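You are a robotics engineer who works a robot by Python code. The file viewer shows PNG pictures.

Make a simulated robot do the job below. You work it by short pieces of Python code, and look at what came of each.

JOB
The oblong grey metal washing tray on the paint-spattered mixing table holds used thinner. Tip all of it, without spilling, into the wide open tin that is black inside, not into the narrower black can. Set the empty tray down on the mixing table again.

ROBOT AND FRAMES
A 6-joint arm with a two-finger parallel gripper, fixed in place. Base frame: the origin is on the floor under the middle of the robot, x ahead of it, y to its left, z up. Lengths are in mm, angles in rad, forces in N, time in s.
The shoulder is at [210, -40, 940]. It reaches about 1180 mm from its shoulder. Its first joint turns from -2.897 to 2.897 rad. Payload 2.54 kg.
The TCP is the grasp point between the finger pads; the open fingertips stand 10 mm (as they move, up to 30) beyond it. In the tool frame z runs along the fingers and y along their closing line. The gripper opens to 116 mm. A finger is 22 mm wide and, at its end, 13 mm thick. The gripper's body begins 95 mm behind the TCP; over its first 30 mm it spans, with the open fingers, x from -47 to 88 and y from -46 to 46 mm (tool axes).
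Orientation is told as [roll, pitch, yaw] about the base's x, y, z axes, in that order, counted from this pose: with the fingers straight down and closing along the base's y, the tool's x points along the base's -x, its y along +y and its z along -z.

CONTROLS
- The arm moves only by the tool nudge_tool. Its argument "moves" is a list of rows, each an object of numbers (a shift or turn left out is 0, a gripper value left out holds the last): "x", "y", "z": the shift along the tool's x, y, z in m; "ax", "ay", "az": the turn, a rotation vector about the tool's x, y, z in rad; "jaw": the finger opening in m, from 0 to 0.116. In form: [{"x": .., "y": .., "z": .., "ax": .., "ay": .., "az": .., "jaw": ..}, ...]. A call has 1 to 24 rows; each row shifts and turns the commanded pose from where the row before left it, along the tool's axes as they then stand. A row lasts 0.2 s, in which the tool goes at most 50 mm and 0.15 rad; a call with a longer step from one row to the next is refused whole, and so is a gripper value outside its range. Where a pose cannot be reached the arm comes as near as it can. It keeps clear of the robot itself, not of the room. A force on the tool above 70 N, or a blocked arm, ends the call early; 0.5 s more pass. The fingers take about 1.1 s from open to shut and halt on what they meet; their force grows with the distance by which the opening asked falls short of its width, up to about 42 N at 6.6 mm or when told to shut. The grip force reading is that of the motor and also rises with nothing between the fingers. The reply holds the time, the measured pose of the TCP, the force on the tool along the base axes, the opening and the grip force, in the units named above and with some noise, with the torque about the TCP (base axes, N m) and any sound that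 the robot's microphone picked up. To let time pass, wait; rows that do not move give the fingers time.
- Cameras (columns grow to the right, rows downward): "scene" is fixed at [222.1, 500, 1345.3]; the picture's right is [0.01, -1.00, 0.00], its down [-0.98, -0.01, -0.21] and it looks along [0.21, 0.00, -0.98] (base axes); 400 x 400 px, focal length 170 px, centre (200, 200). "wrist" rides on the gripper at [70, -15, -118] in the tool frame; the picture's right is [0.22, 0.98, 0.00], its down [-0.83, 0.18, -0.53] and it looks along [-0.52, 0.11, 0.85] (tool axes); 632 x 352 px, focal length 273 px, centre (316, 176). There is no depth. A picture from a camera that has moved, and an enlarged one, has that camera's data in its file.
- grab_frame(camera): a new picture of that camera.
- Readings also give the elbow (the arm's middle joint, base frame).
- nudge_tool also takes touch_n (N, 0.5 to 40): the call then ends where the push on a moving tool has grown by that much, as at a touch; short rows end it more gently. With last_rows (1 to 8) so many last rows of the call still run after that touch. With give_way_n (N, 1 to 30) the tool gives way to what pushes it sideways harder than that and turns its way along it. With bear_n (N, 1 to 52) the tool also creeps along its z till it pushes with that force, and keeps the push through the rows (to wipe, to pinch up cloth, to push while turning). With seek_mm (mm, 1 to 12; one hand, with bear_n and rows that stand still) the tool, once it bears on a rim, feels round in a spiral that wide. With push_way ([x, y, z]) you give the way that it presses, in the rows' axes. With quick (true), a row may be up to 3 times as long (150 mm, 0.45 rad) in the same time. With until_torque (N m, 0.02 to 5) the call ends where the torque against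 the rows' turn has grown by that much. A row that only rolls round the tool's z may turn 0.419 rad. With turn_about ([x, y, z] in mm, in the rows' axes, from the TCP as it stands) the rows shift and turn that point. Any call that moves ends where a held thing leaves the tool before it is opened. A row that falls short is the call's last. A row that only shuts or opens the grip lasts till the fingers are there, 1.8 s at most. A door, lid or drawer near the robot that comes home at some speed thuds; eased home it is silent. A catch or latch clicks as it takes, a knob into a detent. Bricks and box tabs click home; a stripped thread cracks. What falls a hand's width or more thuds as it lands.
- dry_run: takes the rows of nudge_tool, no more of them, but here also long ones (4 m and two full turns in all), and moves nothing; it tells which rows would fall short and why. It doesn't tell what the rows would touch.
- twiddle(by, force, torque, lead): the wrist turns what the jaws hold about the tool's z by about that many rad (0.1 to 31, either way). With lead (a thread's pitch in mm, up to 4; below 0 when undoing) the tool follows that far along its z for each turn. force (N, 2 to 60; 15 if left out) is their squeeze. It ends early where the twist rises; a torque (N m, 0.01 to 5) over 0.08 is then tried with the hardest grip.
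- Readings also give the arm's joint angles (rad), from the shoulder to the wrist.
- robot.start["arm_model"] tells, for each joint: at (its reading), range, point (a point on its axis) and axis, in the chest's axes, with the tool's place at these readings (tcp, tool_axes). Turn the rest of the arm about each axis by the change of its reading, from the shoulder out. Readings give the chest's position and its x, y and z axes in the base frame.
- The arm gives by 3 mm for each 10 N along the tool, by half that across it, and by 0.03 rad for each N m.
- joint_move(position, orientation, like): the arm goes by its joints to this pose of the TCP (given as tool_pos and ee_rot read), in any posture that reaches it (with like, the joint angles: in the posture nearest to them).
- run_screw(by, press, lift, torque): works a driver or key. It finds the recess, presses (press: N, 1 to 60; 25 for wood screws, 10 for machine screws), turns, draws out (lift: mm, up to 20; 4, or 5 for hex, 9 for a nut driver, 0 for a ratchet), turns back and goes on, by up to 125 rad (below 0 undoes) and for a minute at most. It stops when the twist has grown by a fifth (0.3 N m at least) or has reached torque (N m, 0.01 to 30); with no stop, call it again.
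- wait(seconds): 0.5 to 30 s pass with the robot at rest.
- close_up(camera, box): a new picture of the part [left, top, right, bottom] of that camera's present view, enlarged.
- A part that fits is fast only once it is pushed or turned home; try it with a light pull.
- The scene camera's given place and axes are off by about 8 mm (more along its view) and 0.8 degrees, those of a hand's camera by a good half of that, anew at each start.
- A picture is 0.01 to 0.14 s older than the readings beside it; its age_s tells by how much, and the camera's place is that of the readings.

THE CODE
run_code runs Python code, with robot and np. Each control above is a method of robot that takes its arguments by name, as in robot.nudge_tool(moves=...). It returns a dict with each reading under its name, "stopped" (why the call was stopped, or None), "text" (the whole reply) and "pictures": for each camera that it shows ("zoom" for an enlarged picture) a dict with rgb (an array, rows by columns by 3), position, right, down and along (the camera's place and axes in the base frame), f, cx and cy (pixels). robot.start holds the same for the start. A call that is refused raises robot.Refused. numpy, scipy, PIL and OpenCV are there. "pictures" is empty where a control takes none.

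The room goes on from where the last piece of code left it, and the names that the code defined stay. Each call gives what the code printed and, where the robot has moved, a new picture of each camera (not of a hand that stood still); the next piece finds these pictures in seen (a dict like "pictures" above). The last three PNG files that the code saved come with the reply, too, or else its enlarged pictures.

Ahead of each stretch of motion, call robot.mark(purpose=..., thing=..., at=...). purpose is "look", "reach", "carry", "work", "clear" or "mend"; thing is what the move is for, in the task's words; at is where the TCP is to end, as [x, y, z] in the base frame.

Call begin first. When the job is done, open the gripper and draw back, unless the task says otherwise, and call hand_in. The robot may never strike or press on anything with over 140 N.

Request:
begin()

```text
The code runs in /workdir/runs/start0.
clock: 0.0
tool_pos: [285.7, 300.5, 896.5]
ee_rot: [0.0, 0.001, -0.001]
contact_force: [-0.9, 0.4, 0.2]
wrist_torque: [0.0, -0.02, 0.01]
width: 115.7
finger_force: 0.1
joint angles: [-1.354, -0.152, 0.0, 2.213, 0.002, 1.569, 1.354]
elbow: [195.4, -106.4, 1380.5]
chest position: [210.4, 1.0, 939.2]
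chest axes: [[1.0, -0.0002, -0.0005], [0.0002, 1.0, -0.0003], [0.0005, 0.0003, 1.0]]
at 0 s; pictures: scene, wrist
```

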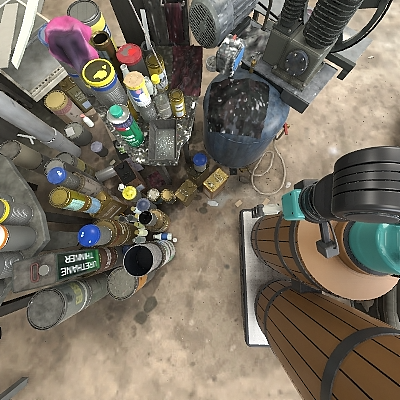

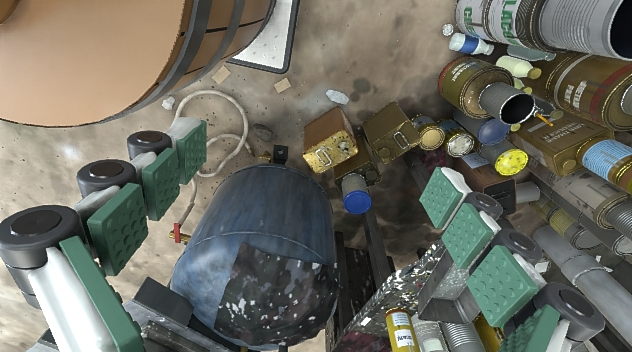

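```python
import numpy as np, json
from PIL import Image
print(robot.start.keys())
for k,v in robot.start.items():
    if k!='pictures': print(k, v)
for k,v in robot.start['pictures'].items():
    print(k, {a:b for a,b in v.items() if a!='rgb'})
r=robot.close_up(camera='scene', box=[120,90,220,190])
z1=r['pictures']['zoom']; print({a:b for a,b in z1.items() if a!='rgb'}, z1['rgb'].shape)
Image.fromarray(z1['rgb']).save('z1.png')
r=robot.close_up(camera='scene', box=[100,190,200,290])
z2=r['pictures']['zoom']
Image.fromarray(z2['rgb']).save('z2.png')
r=robot.close_up(camera='scene', box=[20,20,300,300])
z3=r['pictures']['zoom']
Image.fromarray(z3['rgb']).save('z3.png')
```

```text
dict_keys(['stopped', 'text', 'clock', 'tool_pos', 'ee_rot', 'contact_force', 'wrist_torque', 'width', 'finger_force', 'joint angles', 'elbow', 'chest position', 'chest axes', 'pictures', 'arm_model'])
stopped None
text clock: 0.0
tool_pos: [285.7, 300.5, 896.5]
ee_rot: [0.0, 0.001, -0.001]
contact_force: [-0.9, 0.4, 0.2]
wrist_torque: [0.0, -0.02, 0.01]
width: 115.7
finger_force: 0.1
joint angles: [-1.354, -0.152, 0.0, 2.213, 0.002, 1.569, 1.354]
elbow: [195.4, -106.4, 1380.5]
chest position: [210.4, 1.0, 939.2]
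chest axes: [[1.0, -0.0002, -0.0005], [0.0002, 1.0, -0.0003], [0.0005, 0.0003, 1.0]]
clock 0.0
tool_pos [285.7, 300.5, 896.5]
ee_rot [0.0, 0.001, -0.001]
contact_force [-0.9, 0.4, 0.2]
wrist_torque [0.0, -0.02, 0.01]
width 115.7
finger_force 0.1
joint angles [-1.354, -0.152, 0.0, 2.213, 0.002, 1.569, 1.354]
elbow [195.4, -106.4, 1380.5]
chest position [210.4, 1.0, 939.2]
chest axes [[1.0, -0.0002, -0.0005], [0.0002, 1.0, -0.0003], [0.0005, 0.0003, 1.0]]
arm_model {'at': [-1.35472, -0.15149, 0.0, 2.21395, 0.00122, 1.56923, 1.35385], 'range': [[-2.86234, 2.86234], [-0.90757, 1.46608], [0.0, 0.0], [0.48869, 2.9147], [-2.86234, 2.86234], [-2.00713, 2.00713], [-3.00197, 3.00197]], 'point': [[-0.4, -40.2, -159.2], [-0.4, -40.3, 0.8], [-4.8, -60.0, 132.8], [-15.1, -106.1, 440.9], [52.8, 202.6, 204.2], [74.3, 300.3, 204.3], [74.2, 300.4, 139.3]], 'axis': [[0.0005, 0.0003, -1.0], [0.0, 0.0, 0.0], [0.0, 0.0, 0.0], [0.0, 0.0, 0.0], [0.2145, 0.9767, 0.0004], [-0.9767, 0.2145, 0.0008], [-0.0004, 0.0021, -1.0]], 'slides': [False, False, False, False, False, False, False], 'tcp': [74.2, 300.8, -40.7], 'tool_axes': [[-1.0, -0.0008, 0.0004], [-0.0008, 1.0, 0.0021], [-0.0004, 0.0021, -1.0]]}
scene {'position': array([ 222.1,  500. , 1345.3]), 'right': array([ 0.0089, -1.    ,  0.    ]), 'down': array([-0.9786, -0.0087, -0.2054]), 'along': array([ 0.2054,  0.0018, -0.9787]), 'f': 170.4, 'cx': 200.0, 'cy': 200.0, 'age_s': 0.074}
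wrist {'position': array([ 215.2,  286.6, 1015.5]), 'right': array([-0.2165,  0.9763,  0.0015]), 'down': array([0.8262, 0.1824, 0.5332]), 'along': array([ 0.5202,  0.1167, -0.8461]), 'f': 273.1, 'cx': 316.0, 'cy': 176.0, 'age_s': 0.042}
{'position': array([ 222.1,  500. , 1345.3]), 'right': array([ 0.0089, -1.    ,  0.    ]), 'down': array([-0.9786, -0.0087, -0.2054]), 'along': array([ 0.2054,  0.0018, -0.9787]), 'f': 681.5, 'cx': 320.0, 'cy': 440.0, 'age_s': 0.074} (400, 400, 3)
at 0 s; pictures: z1.png, z2.png, z3.png
```

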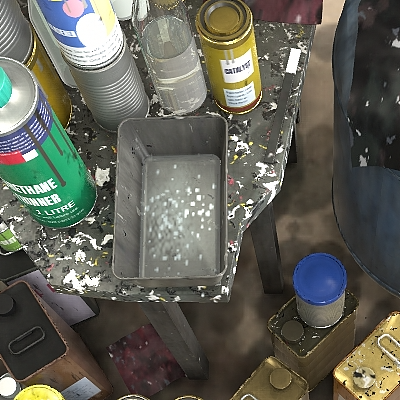

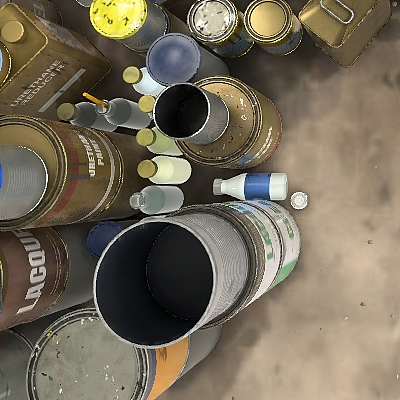

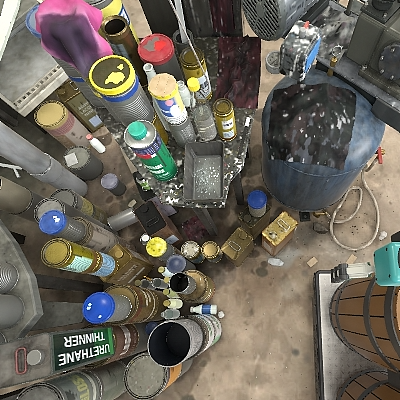

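```python
import cv2
from scipy.spatial.transform import Rotation as Rot
def ray(p,u,v):
    d=p['along']+p['right']*(u-p['cx'])/p['f']+p['down']*(v-p['cy'])/p['f']
    return np.array(p['position'],float), d/np.linalg.norm(d)
def onz(p,u,v,z):
    o,d=ray(p,u,v); return o+d*(z-o[2])/d[2]
def proj(p,X):
    X=np.asarray(X,float)-p['position']
    z=X@p['along']
    return np.stack([p['cx']+p['f']*(X@p['right'])/z, p['cy']+p['f']*(X@p['down'])/z],-1)
def tri(obs):
    A=np.zeros((3,3));b=np.zeros(3)
    rs=[ray(*o) for o in obs]
    for o,d in rs:
        M=np.eye(3)-np.outer(d,d);A+=M;b+=M@o
    X=np.linalg.solve(A,b)
    return X,[float(np.linalg.norm(np.cross(X-o,d))) for o,d in rs]
def up(p,s=2):
    q=dict(p); q['rgb']=cv2.resize(p['rgb'],None,fx=s,fy=s,interpolation=cv2.INTER_CUBIC)
    q['f']=p['f']*s; q['cx']=p['cx']*s; q['cy']=p['cy']*s
    return q
def zoom(cam,box,name=None,s=2):
    p=robot.close_up(camera=cam,box=box)['pictures']['zoom']
    if s!=1: p=up(p,s)
    if name: Image.fromarray(p['rgb']).save(name)
    return p
S_tray=zoom('scene',[130,105,197,172],'a.png')
W_tray=zoom('wrist',[380,220,520,352],'b.png')
W_tin=zoom('wrist',[440,0,632,140],'c.png')
for p in (S_tray,W_tray,W_tin): print(p['rgb'].shape,p['f'],p['cx'],p['cy'])
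```

```text
(800, 800, 3) 2034.4 835.8 1134.4
(704, 1264, 3) 1456.4 -82.6 -234.6
(704, 1264, 3) 1373.2 -325.0 885.0
at 0 s; pictures: a.png, b.png, c.png
```

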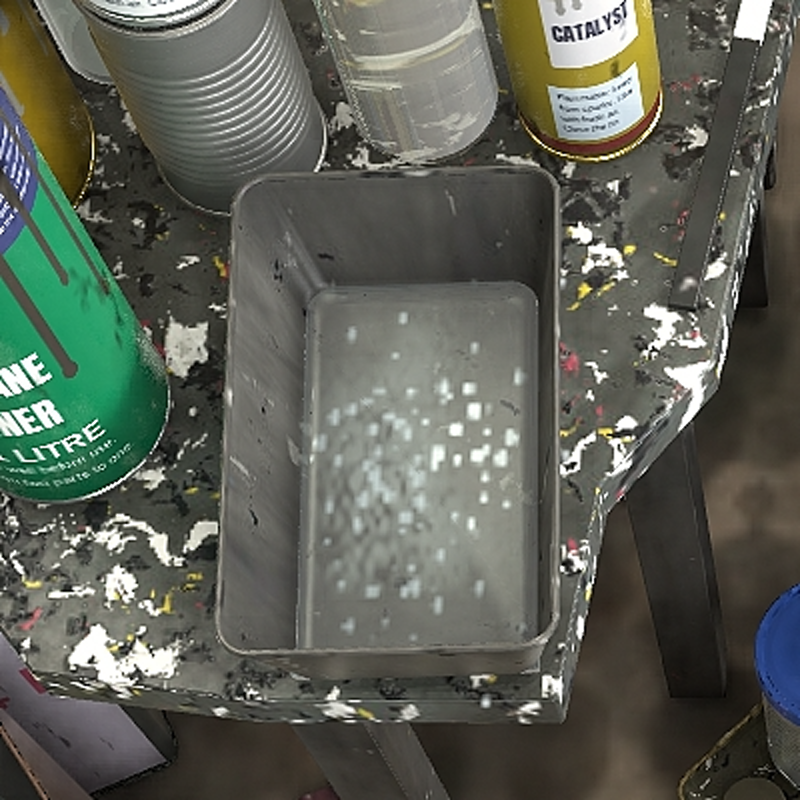

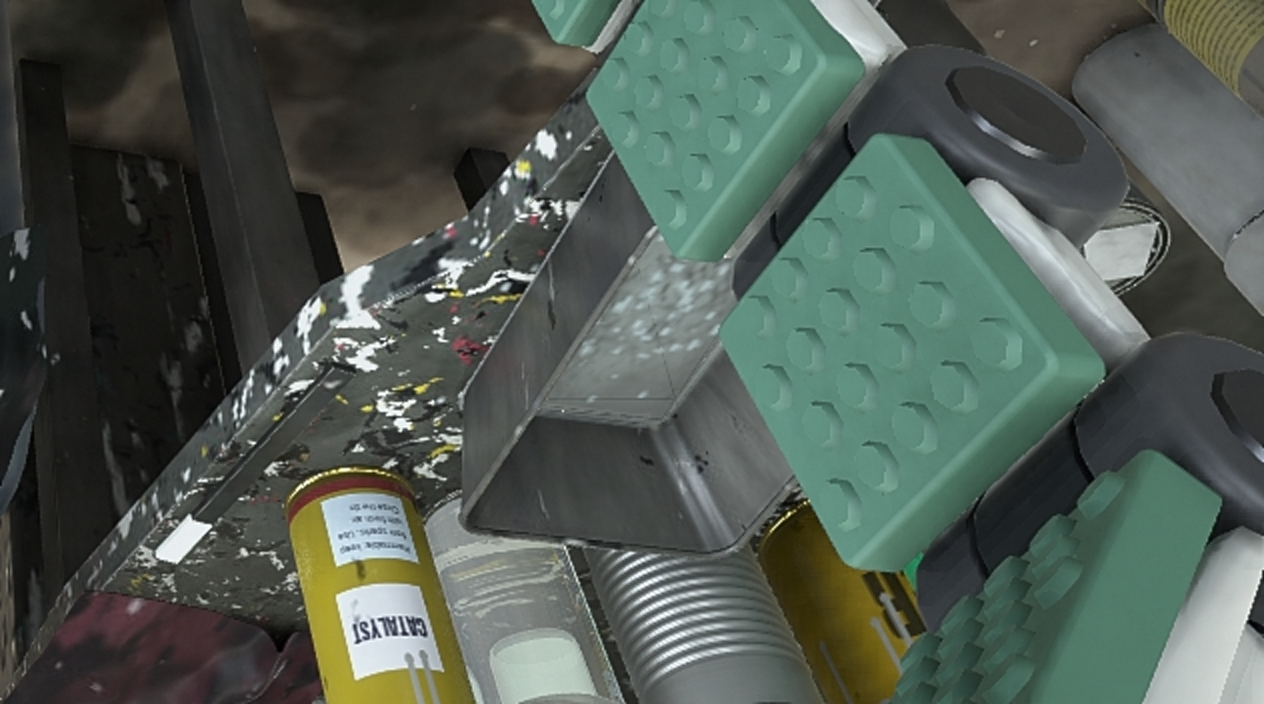

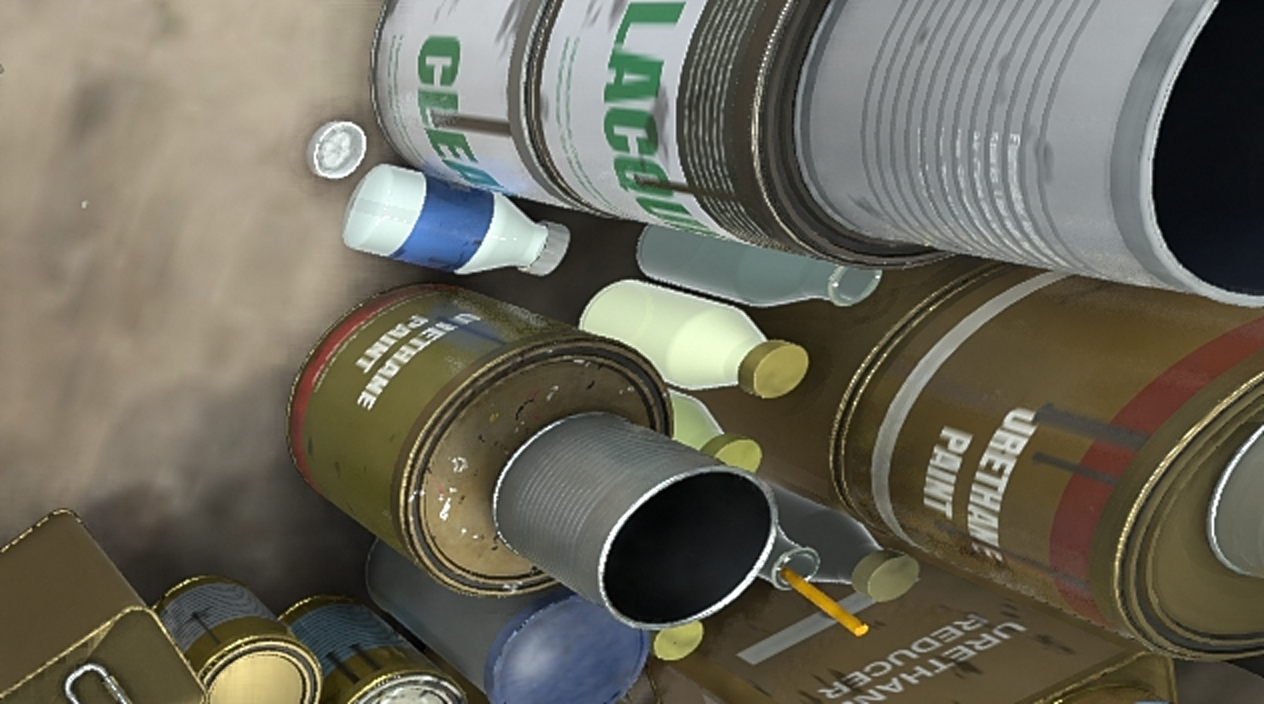

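```python
print('far right',tri([(S_tray,552,175),(W_tray,467,526)]))
print('far left',tri([(S_tray,240,180),(W_tray,735,549)]))
print('stick end',tri([(S_tray,684,308),(W_tray,342,368)]))
print('stick white',tri([(S_tray,750,40),(W_tray,198,520)]))
print('red spot',tri([(S_tray,570,358),(W_tray,468,347)]))
print('liq far left',tri([(S_tray,313,291),(W_tray,662,424)]))
print('liq far right',tri([(S_tray,533,288),(W_tray,535,414)]))
S_tin=zoom('scene',[110,205,185,285],'a.png')
print(S_tin['rgb'].shape,S_tin['f'],S_tin['cx'],S_tin['cy'])
S_tab=zoom('scene',[70,30,210,180],'b.png')
S_l=zoom('scene',[0,140,200,340],'c.png')
```

```text
far right (array([705.03625491, 608.78048221, 699.88587782]), [4.323064534320924, 4.323064534320764])
far left (array([703.2043959 , 721.76799651, 696.84225255]), [5.2001062005570615, 5.200106200557074])
stick end (array([686.26332013, 564.11343229, 650.28621761]), [3.5532100945055243, 3.553210094505538])
stick white (array([804.40561438, 541.93983536, 649.00384695]), [4.487263912149707, 4.487263912149742])
red spot (array([662.82741392, 607.00162935, 651.45597797]), [4.619234120214557, 4.619234120214723])
liq far left (array([689.79487461, 704.99557148, 653.05664385]), [3.941553709282914, 3.941553709282999])
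liq far right (array([664.1978358 , 619.55146892, 683.17253013]), [10.878075953741027, 10.878075953741073])
(800, 800, 3) 1703.8 925.0 -50.0
at 0 s; pictures: a.png, b.png, c.png
```

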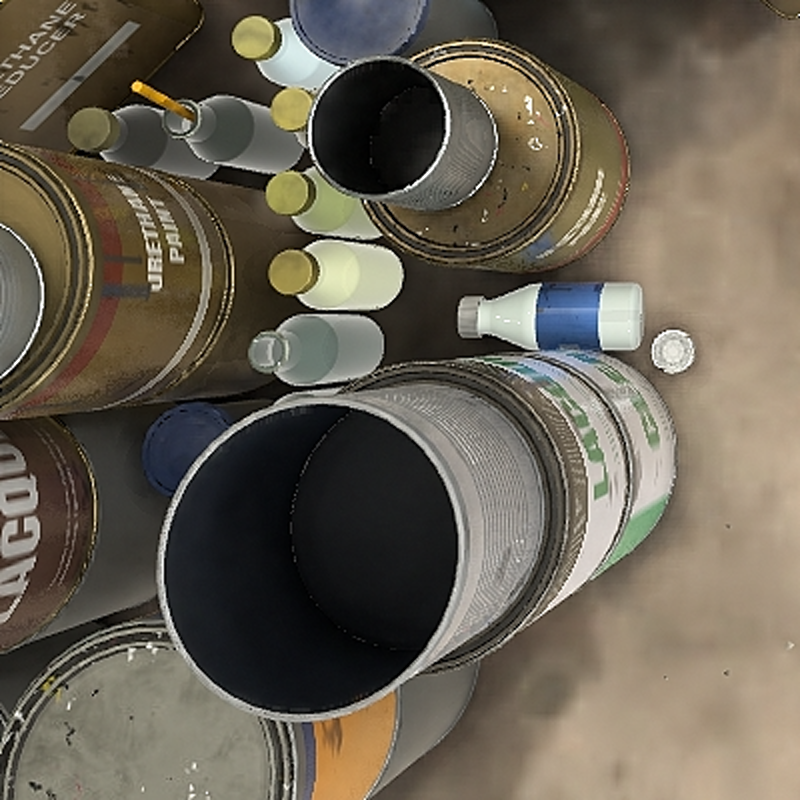

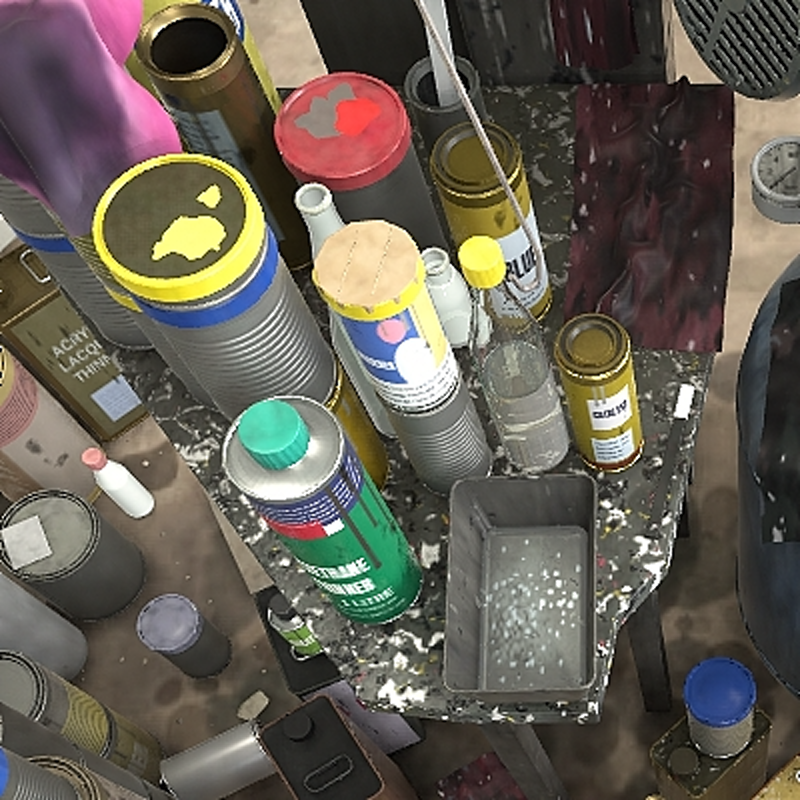

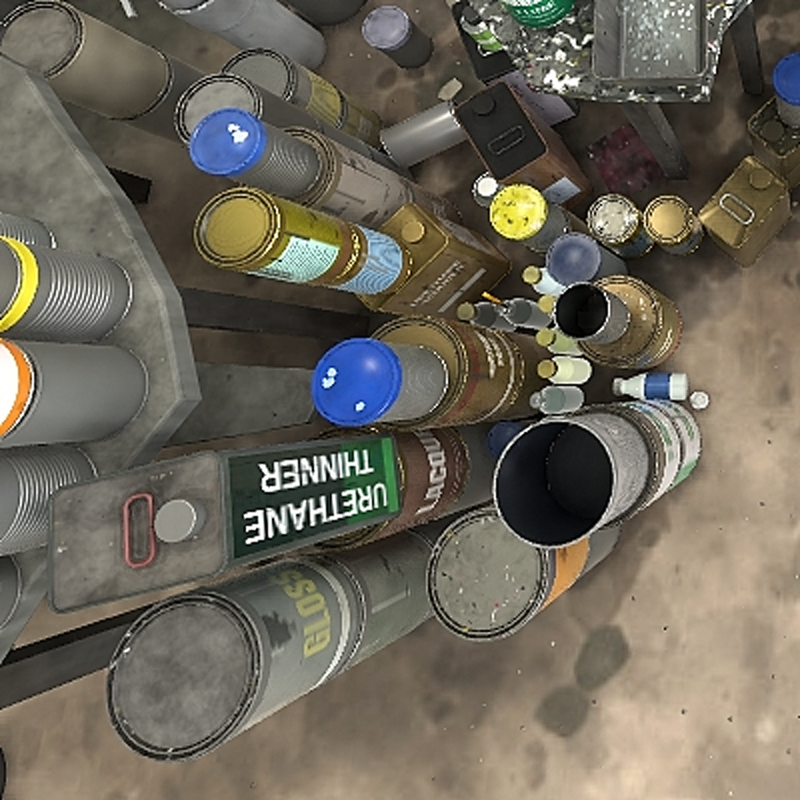

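```python
from scipy.optimize import least_squares
def fitcirc(obs,x0):
    def res(x):
        out=[]
        for p,u,v in obs:
            P=onz(p,u,v,x[2]); out.append(np.hypot(P[0]-x[0],P[1]-x[1])-x[3])
        return out
    s=least_squares(res,x0); return s.x.round(1), np.round(s.fun,1)
sp=[(166,575),(300,714),(457,560),(325,405),(205,676),(416,660),(205,460),(424,458)]
wp=[(1153,175),(1216,0),(1200,277),(1255,293),(1168,90),(1165,235)]
print(fitcirc([(S_tin,*a) for a in sp]+[(W_tin,*a) for a in wp],[120,720,650,70]))
sp=[(312,130),(380,61),(445,130),(380,198),(332,82),(428,176)]
wp=[(604,575),(650,624),(770,520),(720,472),(640,503),(740,585)]
print(fitcirc([(S_tin,*a) for a in sp]+[(W_tin,*a) for a in wp],[320,720,350,40]))
print('white cap',tri([(S_tin,672,351),(W_tin,336,150)]))
print('orange tip',tri([(S_tin,136,87),(W_tin,863,630)]))
print('cap',tri([(S_tin,289,272),(W_tin,779,370)]))
print('bottle',tri([(S_tin,266,352),(W_tin,856,286)]))
for z in (698,):
    print([onz(S_tray,u,v,z).round(1) for u,v in [(232,172),(558,168),(556,648),(216,652)]])
    print([onz(S_tray,u,v,650).round(1) for u,v in [(20,680),(560,705),(600,510),(718,380)]])
```

```text
(array([114. , 767.5, 562.4,  64.4]), array([-1.3,  0.6, -0.3, -1. ,  0.6,  0.7, -0.7, -2.1,  0.2, -0.9,  1.7,
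        1.6,  0.2,  0.8]))
(array([320.8, 814.9, 364.2,  38.6]), array([ 0.3,  0.1, -0.8,  1.7,  0.8,  1.9, -0.7,  0.3, -1.4, -1.7, -0.3,
       -0.3]))
white cap (array([192.36092812, 678.30619263, 109.83344528]), [1.8269085992187464, 1.8269085992187033])
orange tip (array([350.4022465 , 985.58053353, 304.19478965]), [0.05894003449383494, 0.058940034493967806])
cap (array([241.45720939, 906.13198738, 238.62158063]), [0.7237191472731012, 0.7237191472729968])
bottle (array([193.69803388, 914.23623053, 244.37020931]), [2.611572336759912, 2.611572336759891])
[array([710.9, 722.3, 698. ]), array([713.6, 604.7, 698. ]), array([527.2, 598.5, 698. ]), array([524.7, 714.7, 698. ])]
[array([535.5, 801.7, 650. ]), array([527.4, 603.5, 650. ]), array([605.4, 591.4, 650. ]), array([659.5, 548.5, 650. ])]
at 0 s; pictures: none, as the robot has not moved
```

```python
import time
def mosaic(cam,n,tiles=None):
    W,H=(400,400) if cam=='scene' else (632,352)
    base=robot.grab_frame(camera=cam); p0=base['pictures'][cam]
    img=cv2.resize(p0['rgb'],(W*n,H*n),interpolation=cv2.INTER_CUBIC)
    poses=[p0]
    for i in range(n):
        for j in range(n):
            if tiles is not None and (i,j) not in tiles: continue
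            p=robot.close_up(camera=cam,box=[W*j/n,H*i/n,W*(j+1)/n,H*(i+1)/n])['pictures']['zoom']
            assert p['rgb'].shape[:2]==(H,W),p['rgb'].shape
            assert abs(p['cx']+W*j-p0['cx']*n)<0.6 and abs(p['cy']+H*i-p0['cy']*n)<0.6,(p['cx'],p['cy'],i,j)
            img[H*i:H*(i+1),W*j:W*(j+1)]=p['rgb']; poses.append(p)
    q={k:np.mean([p[k] for p in poses],0) for k in ('position','right','down','along')}
    q.update(rgb=img,f=poses[1]['f'],cx=p0['cx']*n,cy=p0['cy']*n)
    return q
t=time.time()
S0=mosaic('scene',5); print(time.time()-t)
W0=mosaic('wrist',4); print(time.time()-t)
Image.fromarray(S0['rgb']).save('S0.png'); Image.fromarray(W0['rgb']).save('W0.png')
print({a:b for a,b in W0.items() if a!='rgb'})
```

```text
16.150553226470947
28.305418729782104
{'position': array([ 215.2,  286.6, 1015.5]), 'right': array([-0.2165,  0.9763,  0.0015]), 'down': array([0.8262, 0.1824, 0.5332]), 'along': array([ 0.5202,  0.1167, -0.8461]), 'f': 1092.2, 'cx': 1264.0, 'cy': 704.0}
at 0 s; pictures: S0.png
```

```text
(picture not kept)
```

View /workdir/runs/start0/W0.png

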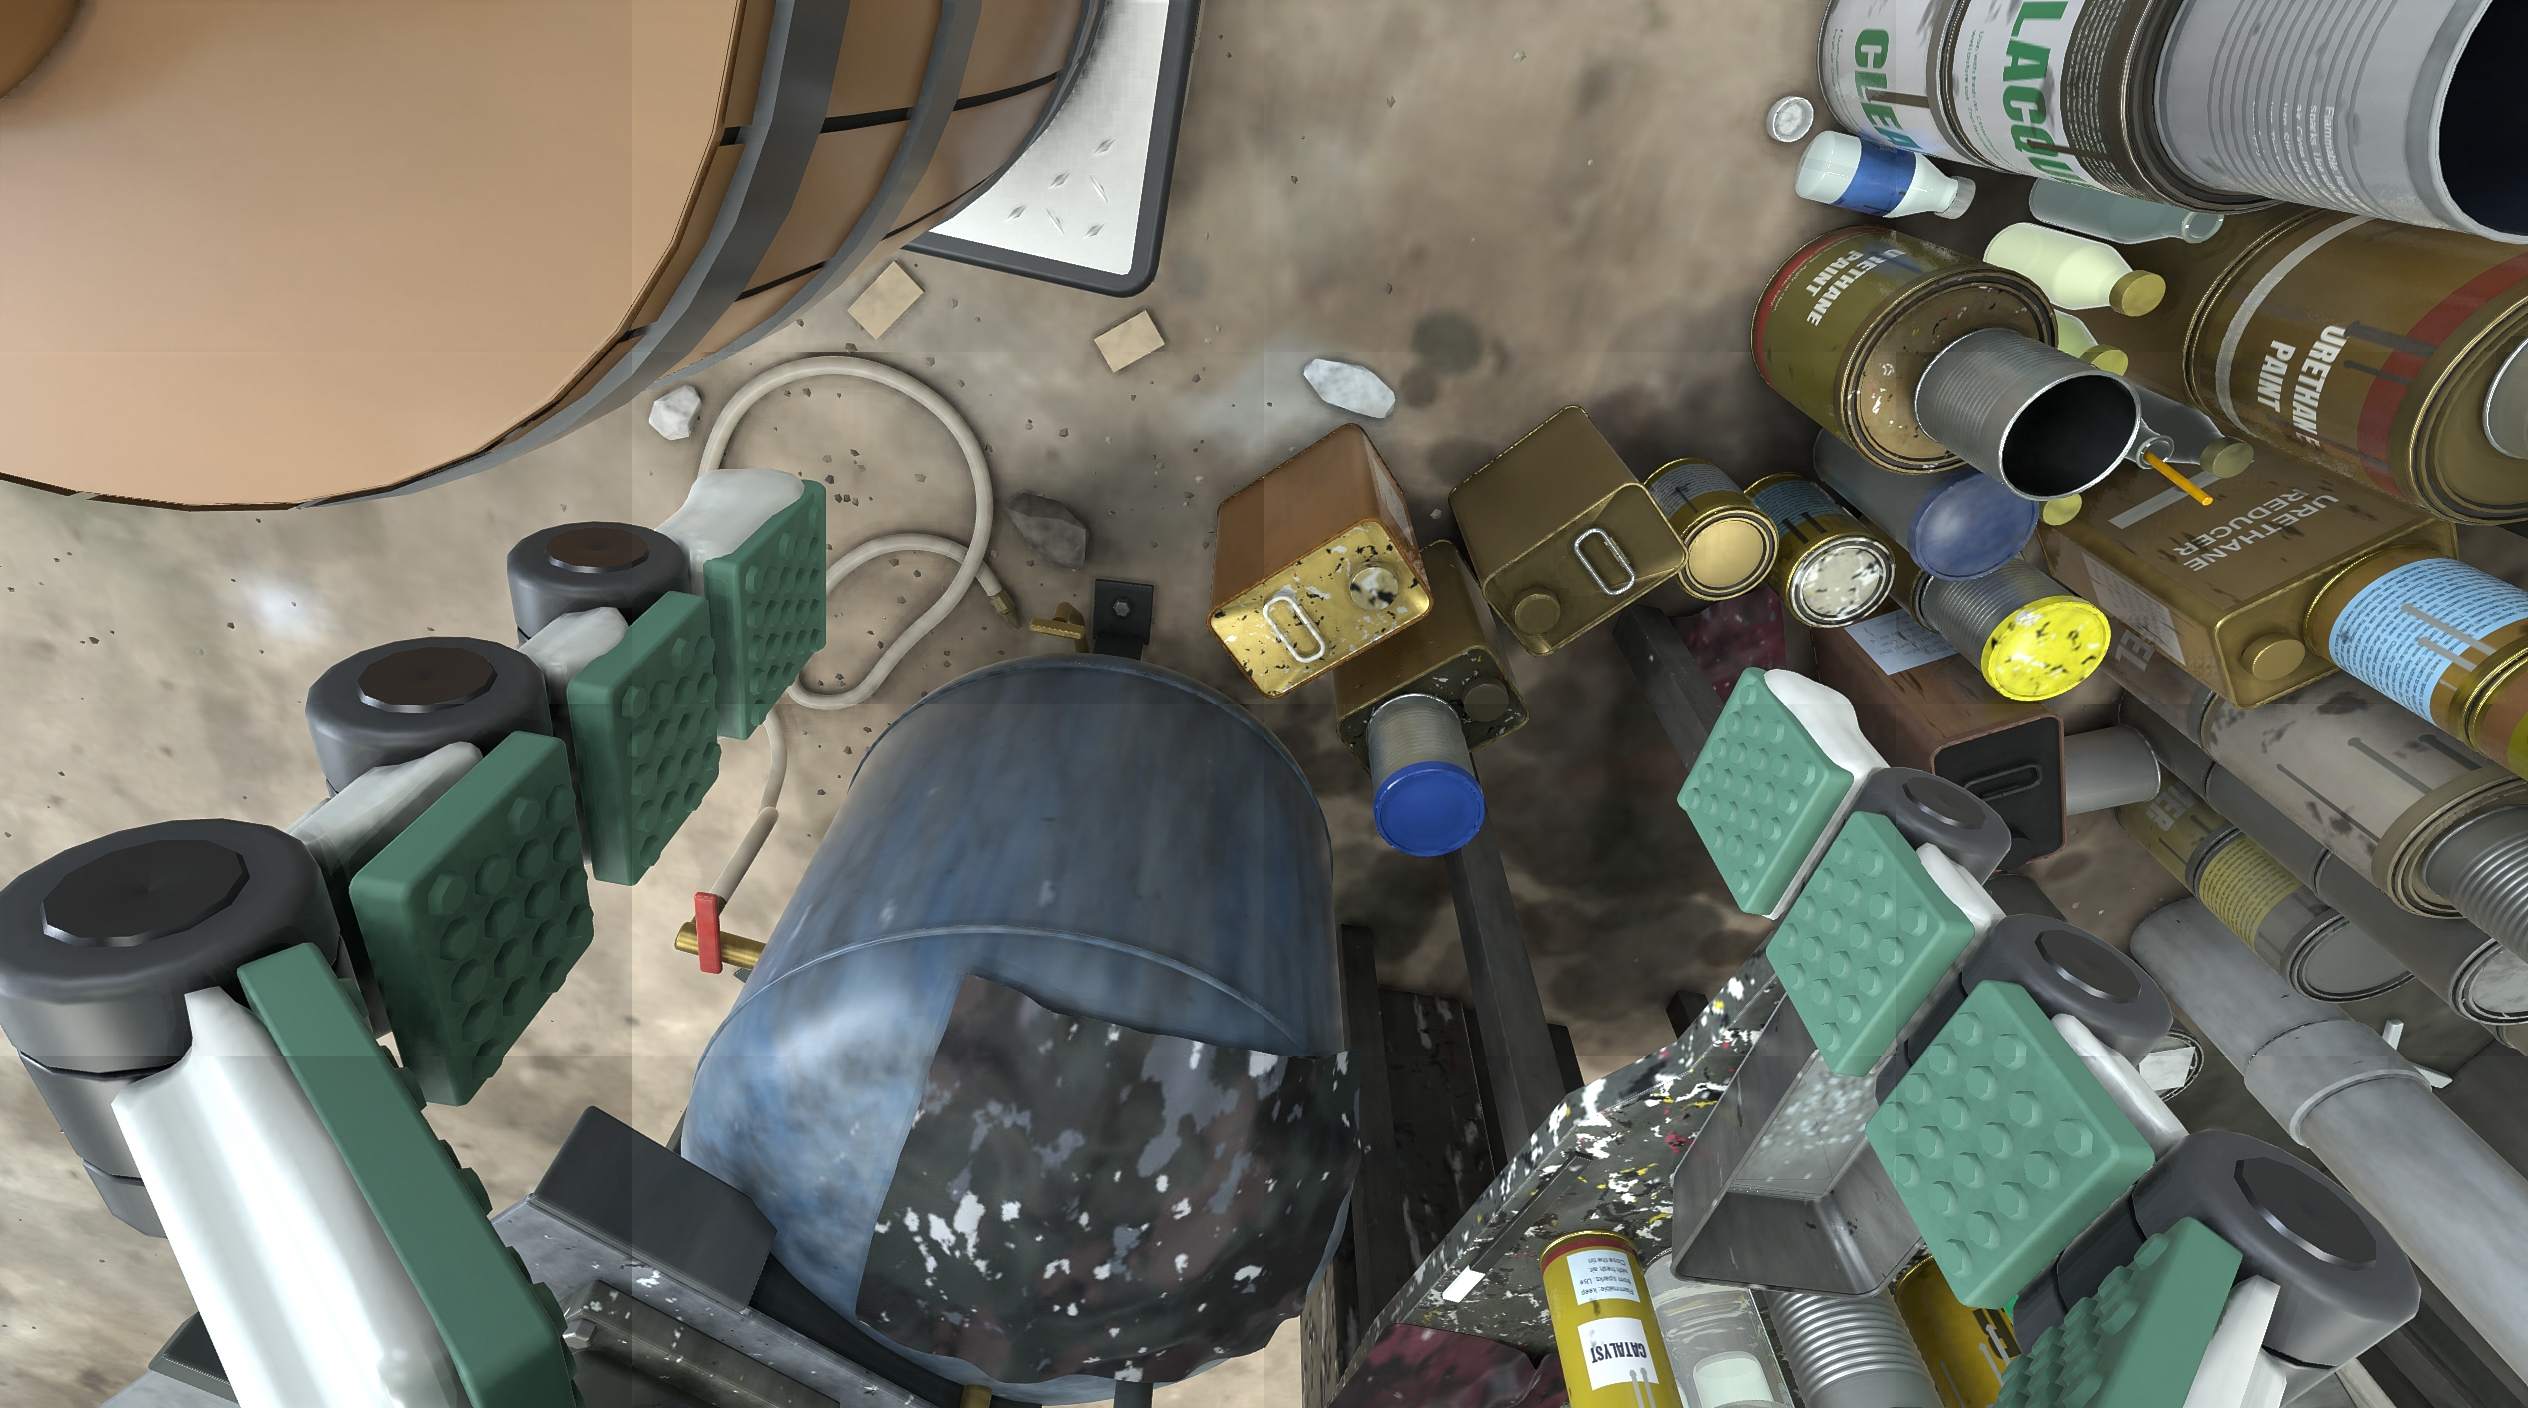

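```python
R0=np.diag([-1.,1.,-1.])
def Rof(rpy): return Rot.from_euler('xyz',rpy).as_matrix()@R0
def rpyof(R): return Rot.from_matrix(R@R0.T).as_euler('xyz')
cmdP=np.array([285.7,300.5,896.5]); cmdR=Rof([0,0.001,-0.001])
def rows_from(poses,P=None,R=None,jaws=None):
    P=cmdP.copy() if P is None else P; R=cmdR.copy() if R is None else R
    rows=[]
    for i,(p,r) in enumerate(poses):
        d=R.T@(np.asarray(p)-P)/1000; a=Rot.from_matrix(R.T@r).as_rotvec()
        row=dict(x=float(d[0]),y=float(d[1]),z=float(d[2]),ax=float(a[0]),ay=float(a[1]),az=float(a[2]))
        if jaws is not None: row['jaw']=float(jaws[i])
        rows.append(row); P=np.asarray(p,float); R=r
    return rows
def ease(t): return t*t*(3-2*t)
def line(p1,R1,n,P=None,R=None,e=ease):
    P=cmdP if P is None else P; R=cmdR if R is None else R
    rv=Rot.from_matrix(R1@R.T).as_rotvec()
    return [(P+(np.asarray(p1,float)-P)*e(k/n), Rot.from_rotvec(rv*e(k/n)).as_matrix()@R) for k in range(1,n+1)]
def show(r):
    print({k:r.get(k) for k in ('stopped','clock','tool_pos','ee_rot','contact_force','wrist_torque','width','finger_force','joint angles')})
def go(poses,jaws=None,**kw):
    global cmdP,cmdR,last
    r=robot.nudge_tool(moves=rows_from(poses,jaws=jaws),**kw); last=r
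    if r['stopped'] is None: cmdP,cmdR=np.array(poses[-1][0],float),poses[-1][1]
    else: cmdP,cmdR=np.array(r['tool_pos'],float),Rof(r['ee_rot']); print(r['text'])
    show(r); return r
T0=(np.array(robot.start['tool_pos']),Rof(robot.start['ee_rot']))
robot.mark(purpose='reach',thing='grey metal washing tray',at=[490,510,860])
r=go(line([490,510,860],Rof([0,0,0]),10),jaws=np.linspace(0.11,0.05,10))
T1=(np.array(r['tool_pos']),Rof(r['ee_rot']))
W1=mosaic('wrist',4); Image.fromarray(W1['rgb']).save('W1.png')
```

```text
{'stopped': None, 'clock': 3.1, 'tool_pos': [488.2, 511.7, 862.7], 'ee_rot': [0.004, 0.001, 0.004], 'contact_force': [0.1, -0.8, -0.1], 'wrist_torque': [-0.03, -0.06, -0.01], 'width': 49.3, 'finger_force': 0.1, 'joint angles': [-1.103, 0.454, 0.0, 2.197, 0.0, 1.566, 1.101]}
at 3 s; pictures: scene, wrist
```

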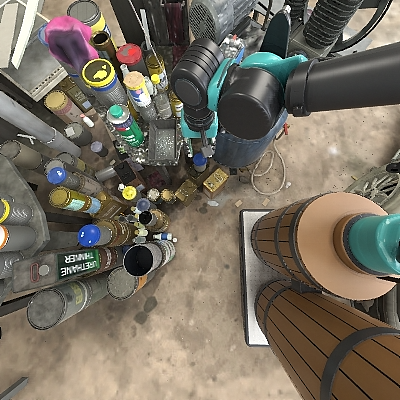

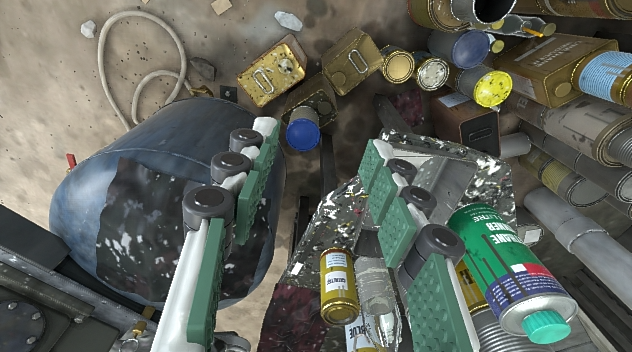

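View /workdir/runs/start0/W1.png

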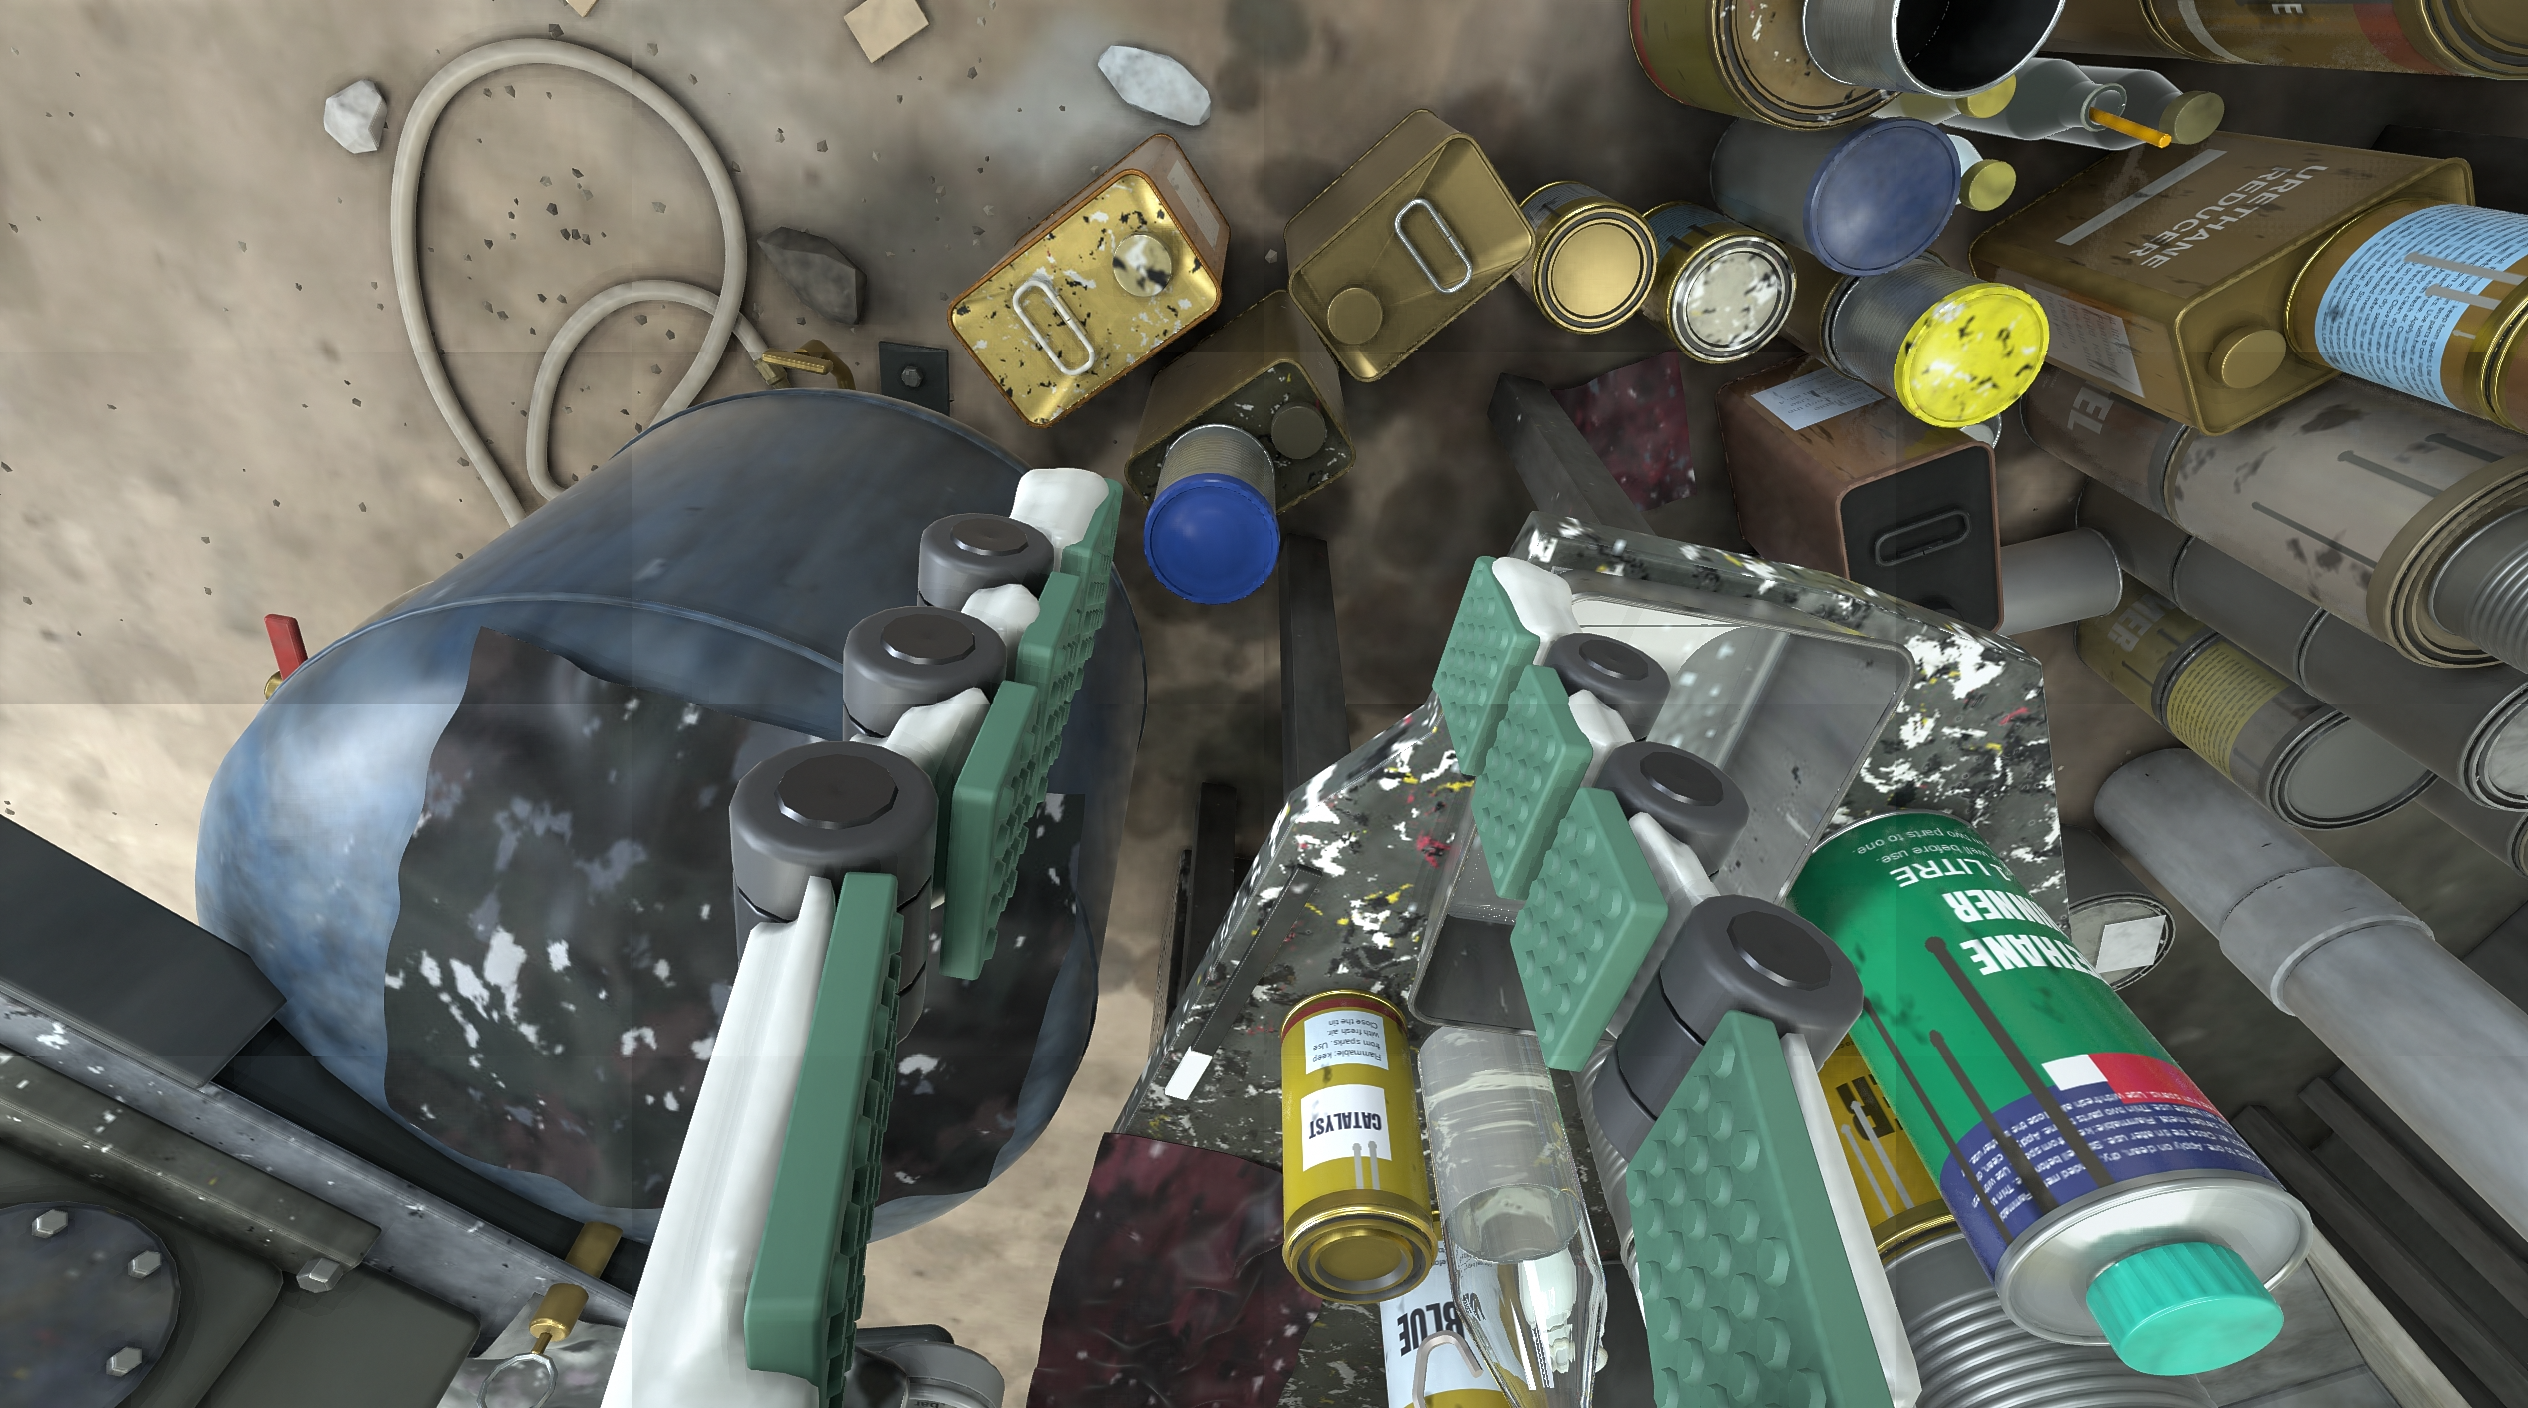

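```python
def ortho(p,z,xr,yr,res):
    xs=np.arange(xr[1],xr[0],-res); ys=np.arange(yr[1],yr[0],-res)
    X,Y=np.meshgrid(xs,ys,indexing='ij'); P=np.stack([X,Y,np.full_like(X,z)],-1)
    uv=(proj(p,P)-0.5).astype(np.float32)
    dep=(P-p['position'])@p['along']; uv[dep<10]=-10
    return cv2.remap(p['rgb'],uv[...,0],uv[...,1],cv2.INTER_LINEAR),xs,ys
def prep(im):
    g=cv2.cvtColor(im,cv2.COLOR_RGB2GRAY).astype(np.float32); g=np.log(g+15)
    return cv2.GaussianBlur(g,(0,0),1.0)-cv2.GaussianBlur(g,(0,0),8)
def match_plane(ref,others,z,xr,yr,res,hw=14,sr=30,thr=0.8,maxc=400):
    A,xs,ys=ortho(views[ref],z,xr,yr,res); a=prep(A)
    Bs={k:prep(ortho(views[k],z,xr,yr,res)[0]) for k in others}
    cs=cv2.goodFeaturesToTrack(a,maxc,0.005,10,blockSize=7)[:,0].astype(int)
    out=[]
    for j,i in cs:
        m=hw+sr
        if i<m or j<m or i>=a.shape[0]-m or j>=a.shape[1]-m: continue
        t=a[i-hw:i+hw+1,j-hw:j+hw+1]
        o={ref:proj(views[ref],[xs[i],ys[j],z])}
        for k,b in Bs.items():
            c=cv2.matchTemplate(b[i-m:i+m+1,j-m:j+m+1],t,cv2.TM_CCOEFF_NORMED)
            ii,jj=np.unravel_index(c.argmax(),c.shape)
            if c.max()<thr or min(ii,jj)==0 or max(ii,jj)==2*sr: continue
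            di=0.5*(c[ii-1,jj]-c[ii+1,jj])/(c[ii-1,jj]-2*c[ii,jj]+c[ii+1,jj]); dj=0.5*(c[ii,jj-1]-c[ii,jj+1])/(c[ii,jj-1]-2*c[ii,jj]+c[ii,jj+1])
            o[k]=proj(views[k],[xs[i]-(ii-sr+di)*res,ys[j]-(jj-sr+dj)*res,z])
        if len(o)>1: out.append(o)
    return out
views={'S':S0,'W0':W0,'W1':W1}
fl=match_plane('S',['W0','W1'],0,(100,900),(-300,800),1.3,thr=0.75,maxc=800)
tb=match_plane('S',['W0','W1'],650,(480,950),(480,900),0.6,thr=0.75)
mid=[]
for z in (150,230,320):
    mid+=match_plane('S',['W0','W1'],z,(100,700),(350,1300),1.0,thr=0.8,maxc=500)
for nm,L in (('fl',fl),('tb',tb),('mid',mid)):
    print(nm,len(L),sum(len(o)==3 for o in L))
for o in [o for o in fl if len(o)==3][:25]+[o for o in tb if len(o)==3][:15]:
    X,e=tri([(views[k],*uv) for k,uv in o.items()]); X2,e2=tri([(views[k],*o[k]) for k in ('W0','W1')])
    print(X.round(0),np.round(e,1),X2.round(0),np.round(e2[0],1))
for i in range(3):
    g=robot.grab_frame(camera='wrist'); print(g.get('tool_pos'),g.get('ee_rot'),g['pictures']['wrist']['position'])
```

```text
fl 280 95
tb 144 61
mid 366 124
[724. 251.  55.] [17.8  6.  12.8] [739. 255.  24.] 0.4
[689. -36.  14.] [20.5 10.4 10.3] [691. -27.  10.] 0.4
[672. -48.  12.] [20.5 10.5 10.1] [675. -38.  10.] 0.3
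[639. -25.  13.] [20.3 10.2 10.2] [642. -16.   9.] 0.3
[701.  91.  44.] [19.6  8.9 11.2] [708.  96.  29.] 1.1
[831.  -1.  20.] [20.7  9.6 11.3] [837.   5.   9.] 0.4
[750.  44.  24.] [20.1  9.  11.2] [757.  50.  11.] 0.4
[738. 358.   1.] [ 9.6  2.8 12.2] [744. 362. -17.] 7.1
[729. 106.  52.] [19.6  8.  11.9] [738. 111.  34.] 0.0
[706. 277.  43.] [18.2  6.3 13.3] [722. 282.   8.] 1.0
[741.  23.  28.] [20.   9.1 11. ] [746.  29.  17.] 0.1
[718.  87.  48.] [19.6  8.9 11.2] [726.  93.  33.] 1.1
[744. 288.  97.] [14.4  9.8 18. ] [760. 292.  69.] 11.8
[573. 172.  31.] [19.   7.4 12. ] [580. 177.  10.] 0.3
[590. -69.  13.] [20.3 10.9  9.5] [592. -57.  14.] 0.1
[570. 138.  26.] [19.3  8.  11.6] [577. 143.   9.] 0.4
[703. 125.  48.] [19.4  7.8 11.9] [712. 129.  29.] 0.2
[560. 294.  41.] [17.8  5.8 12.9] [570. 300.   9.] 0.5
[711. 225.  42.] [18.8  6.8 13. ] [725. 229.  12.] 0.7
[ 638. -171.    9.] [20.7 12.2  8.7] [ 636. -155.   19.] 0.1
[754. 445.  81.] [ 9.  14.  18.1] [770. 450.  54.] 15.1
[714. 114.  50.] [19.5  7.8 11.9] [722. 119.  32.] 0.0
[503. 433.  60.] [16.2  4.6 13.5] [513. 443.  19.] 0.7
[779.  35.  36.] [20.3  9.4 11.1] [786.  41.  24.] 0.7
[525. 229.  34.] [18.4  6.8 12.2] [533. 234.  10.] 0.5
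[726. 609. 648.] [6.  3.8 6.7] [747. 624. 628.] 0.7
[761. 570. 646.] [7.4 3.6 7.1] [782. 582. 628.] 0.6
[674. 580. 647.] [6.4 3.7 7.2] [692. 593. 628.] 0.6
[744. 597. 647.] [6.3 3.6 6.7] [765. 611. 628.] 0.6
[810. 543. 645.] [7.8 2.9 7.4] [831. 553. 628.] 0.3
[840. 547. 647.] [8.1 3.  7.2] [862. 557. 632.] 0.3
[751. 552. 645.] [7.6 3.3 7.5] [771. 563. 627.] 0.5
[662. 599. 647.] [5.9 3.8 7. ] [680. 613. 628.] 0.8
[641. 594. 647.] [6.1 3.8 7.3] [659. 608. 627.] 0.7
[818. 558. 648.] [7.7 2.6 7.3] [840. 569. 631.] 0.2
[639. 586. 646.] [6.2 3.6 7.3] [656. 599. 627.] 0.6
[712. 604. 647.] [6.1 3.8 6.8] [732. 619. 628.] 0.6
[698. 606. 648.] [5.9 3.8 6.8] [718. 620. 628.] 0.7
[718. 603. 648.] [6.1 3.8 6.7] [739. 617. 628.] 0.7
[716. 590. 647.] [6.2 3.6 6.8] [736. 603. 628.] 0.7
None None [417.6 495.8 979.6]
None None [417.6 495.8 979.6]
None None [417.6 495.8 979.6]
at 3 s; pictures: none, as the robot has not moved
```

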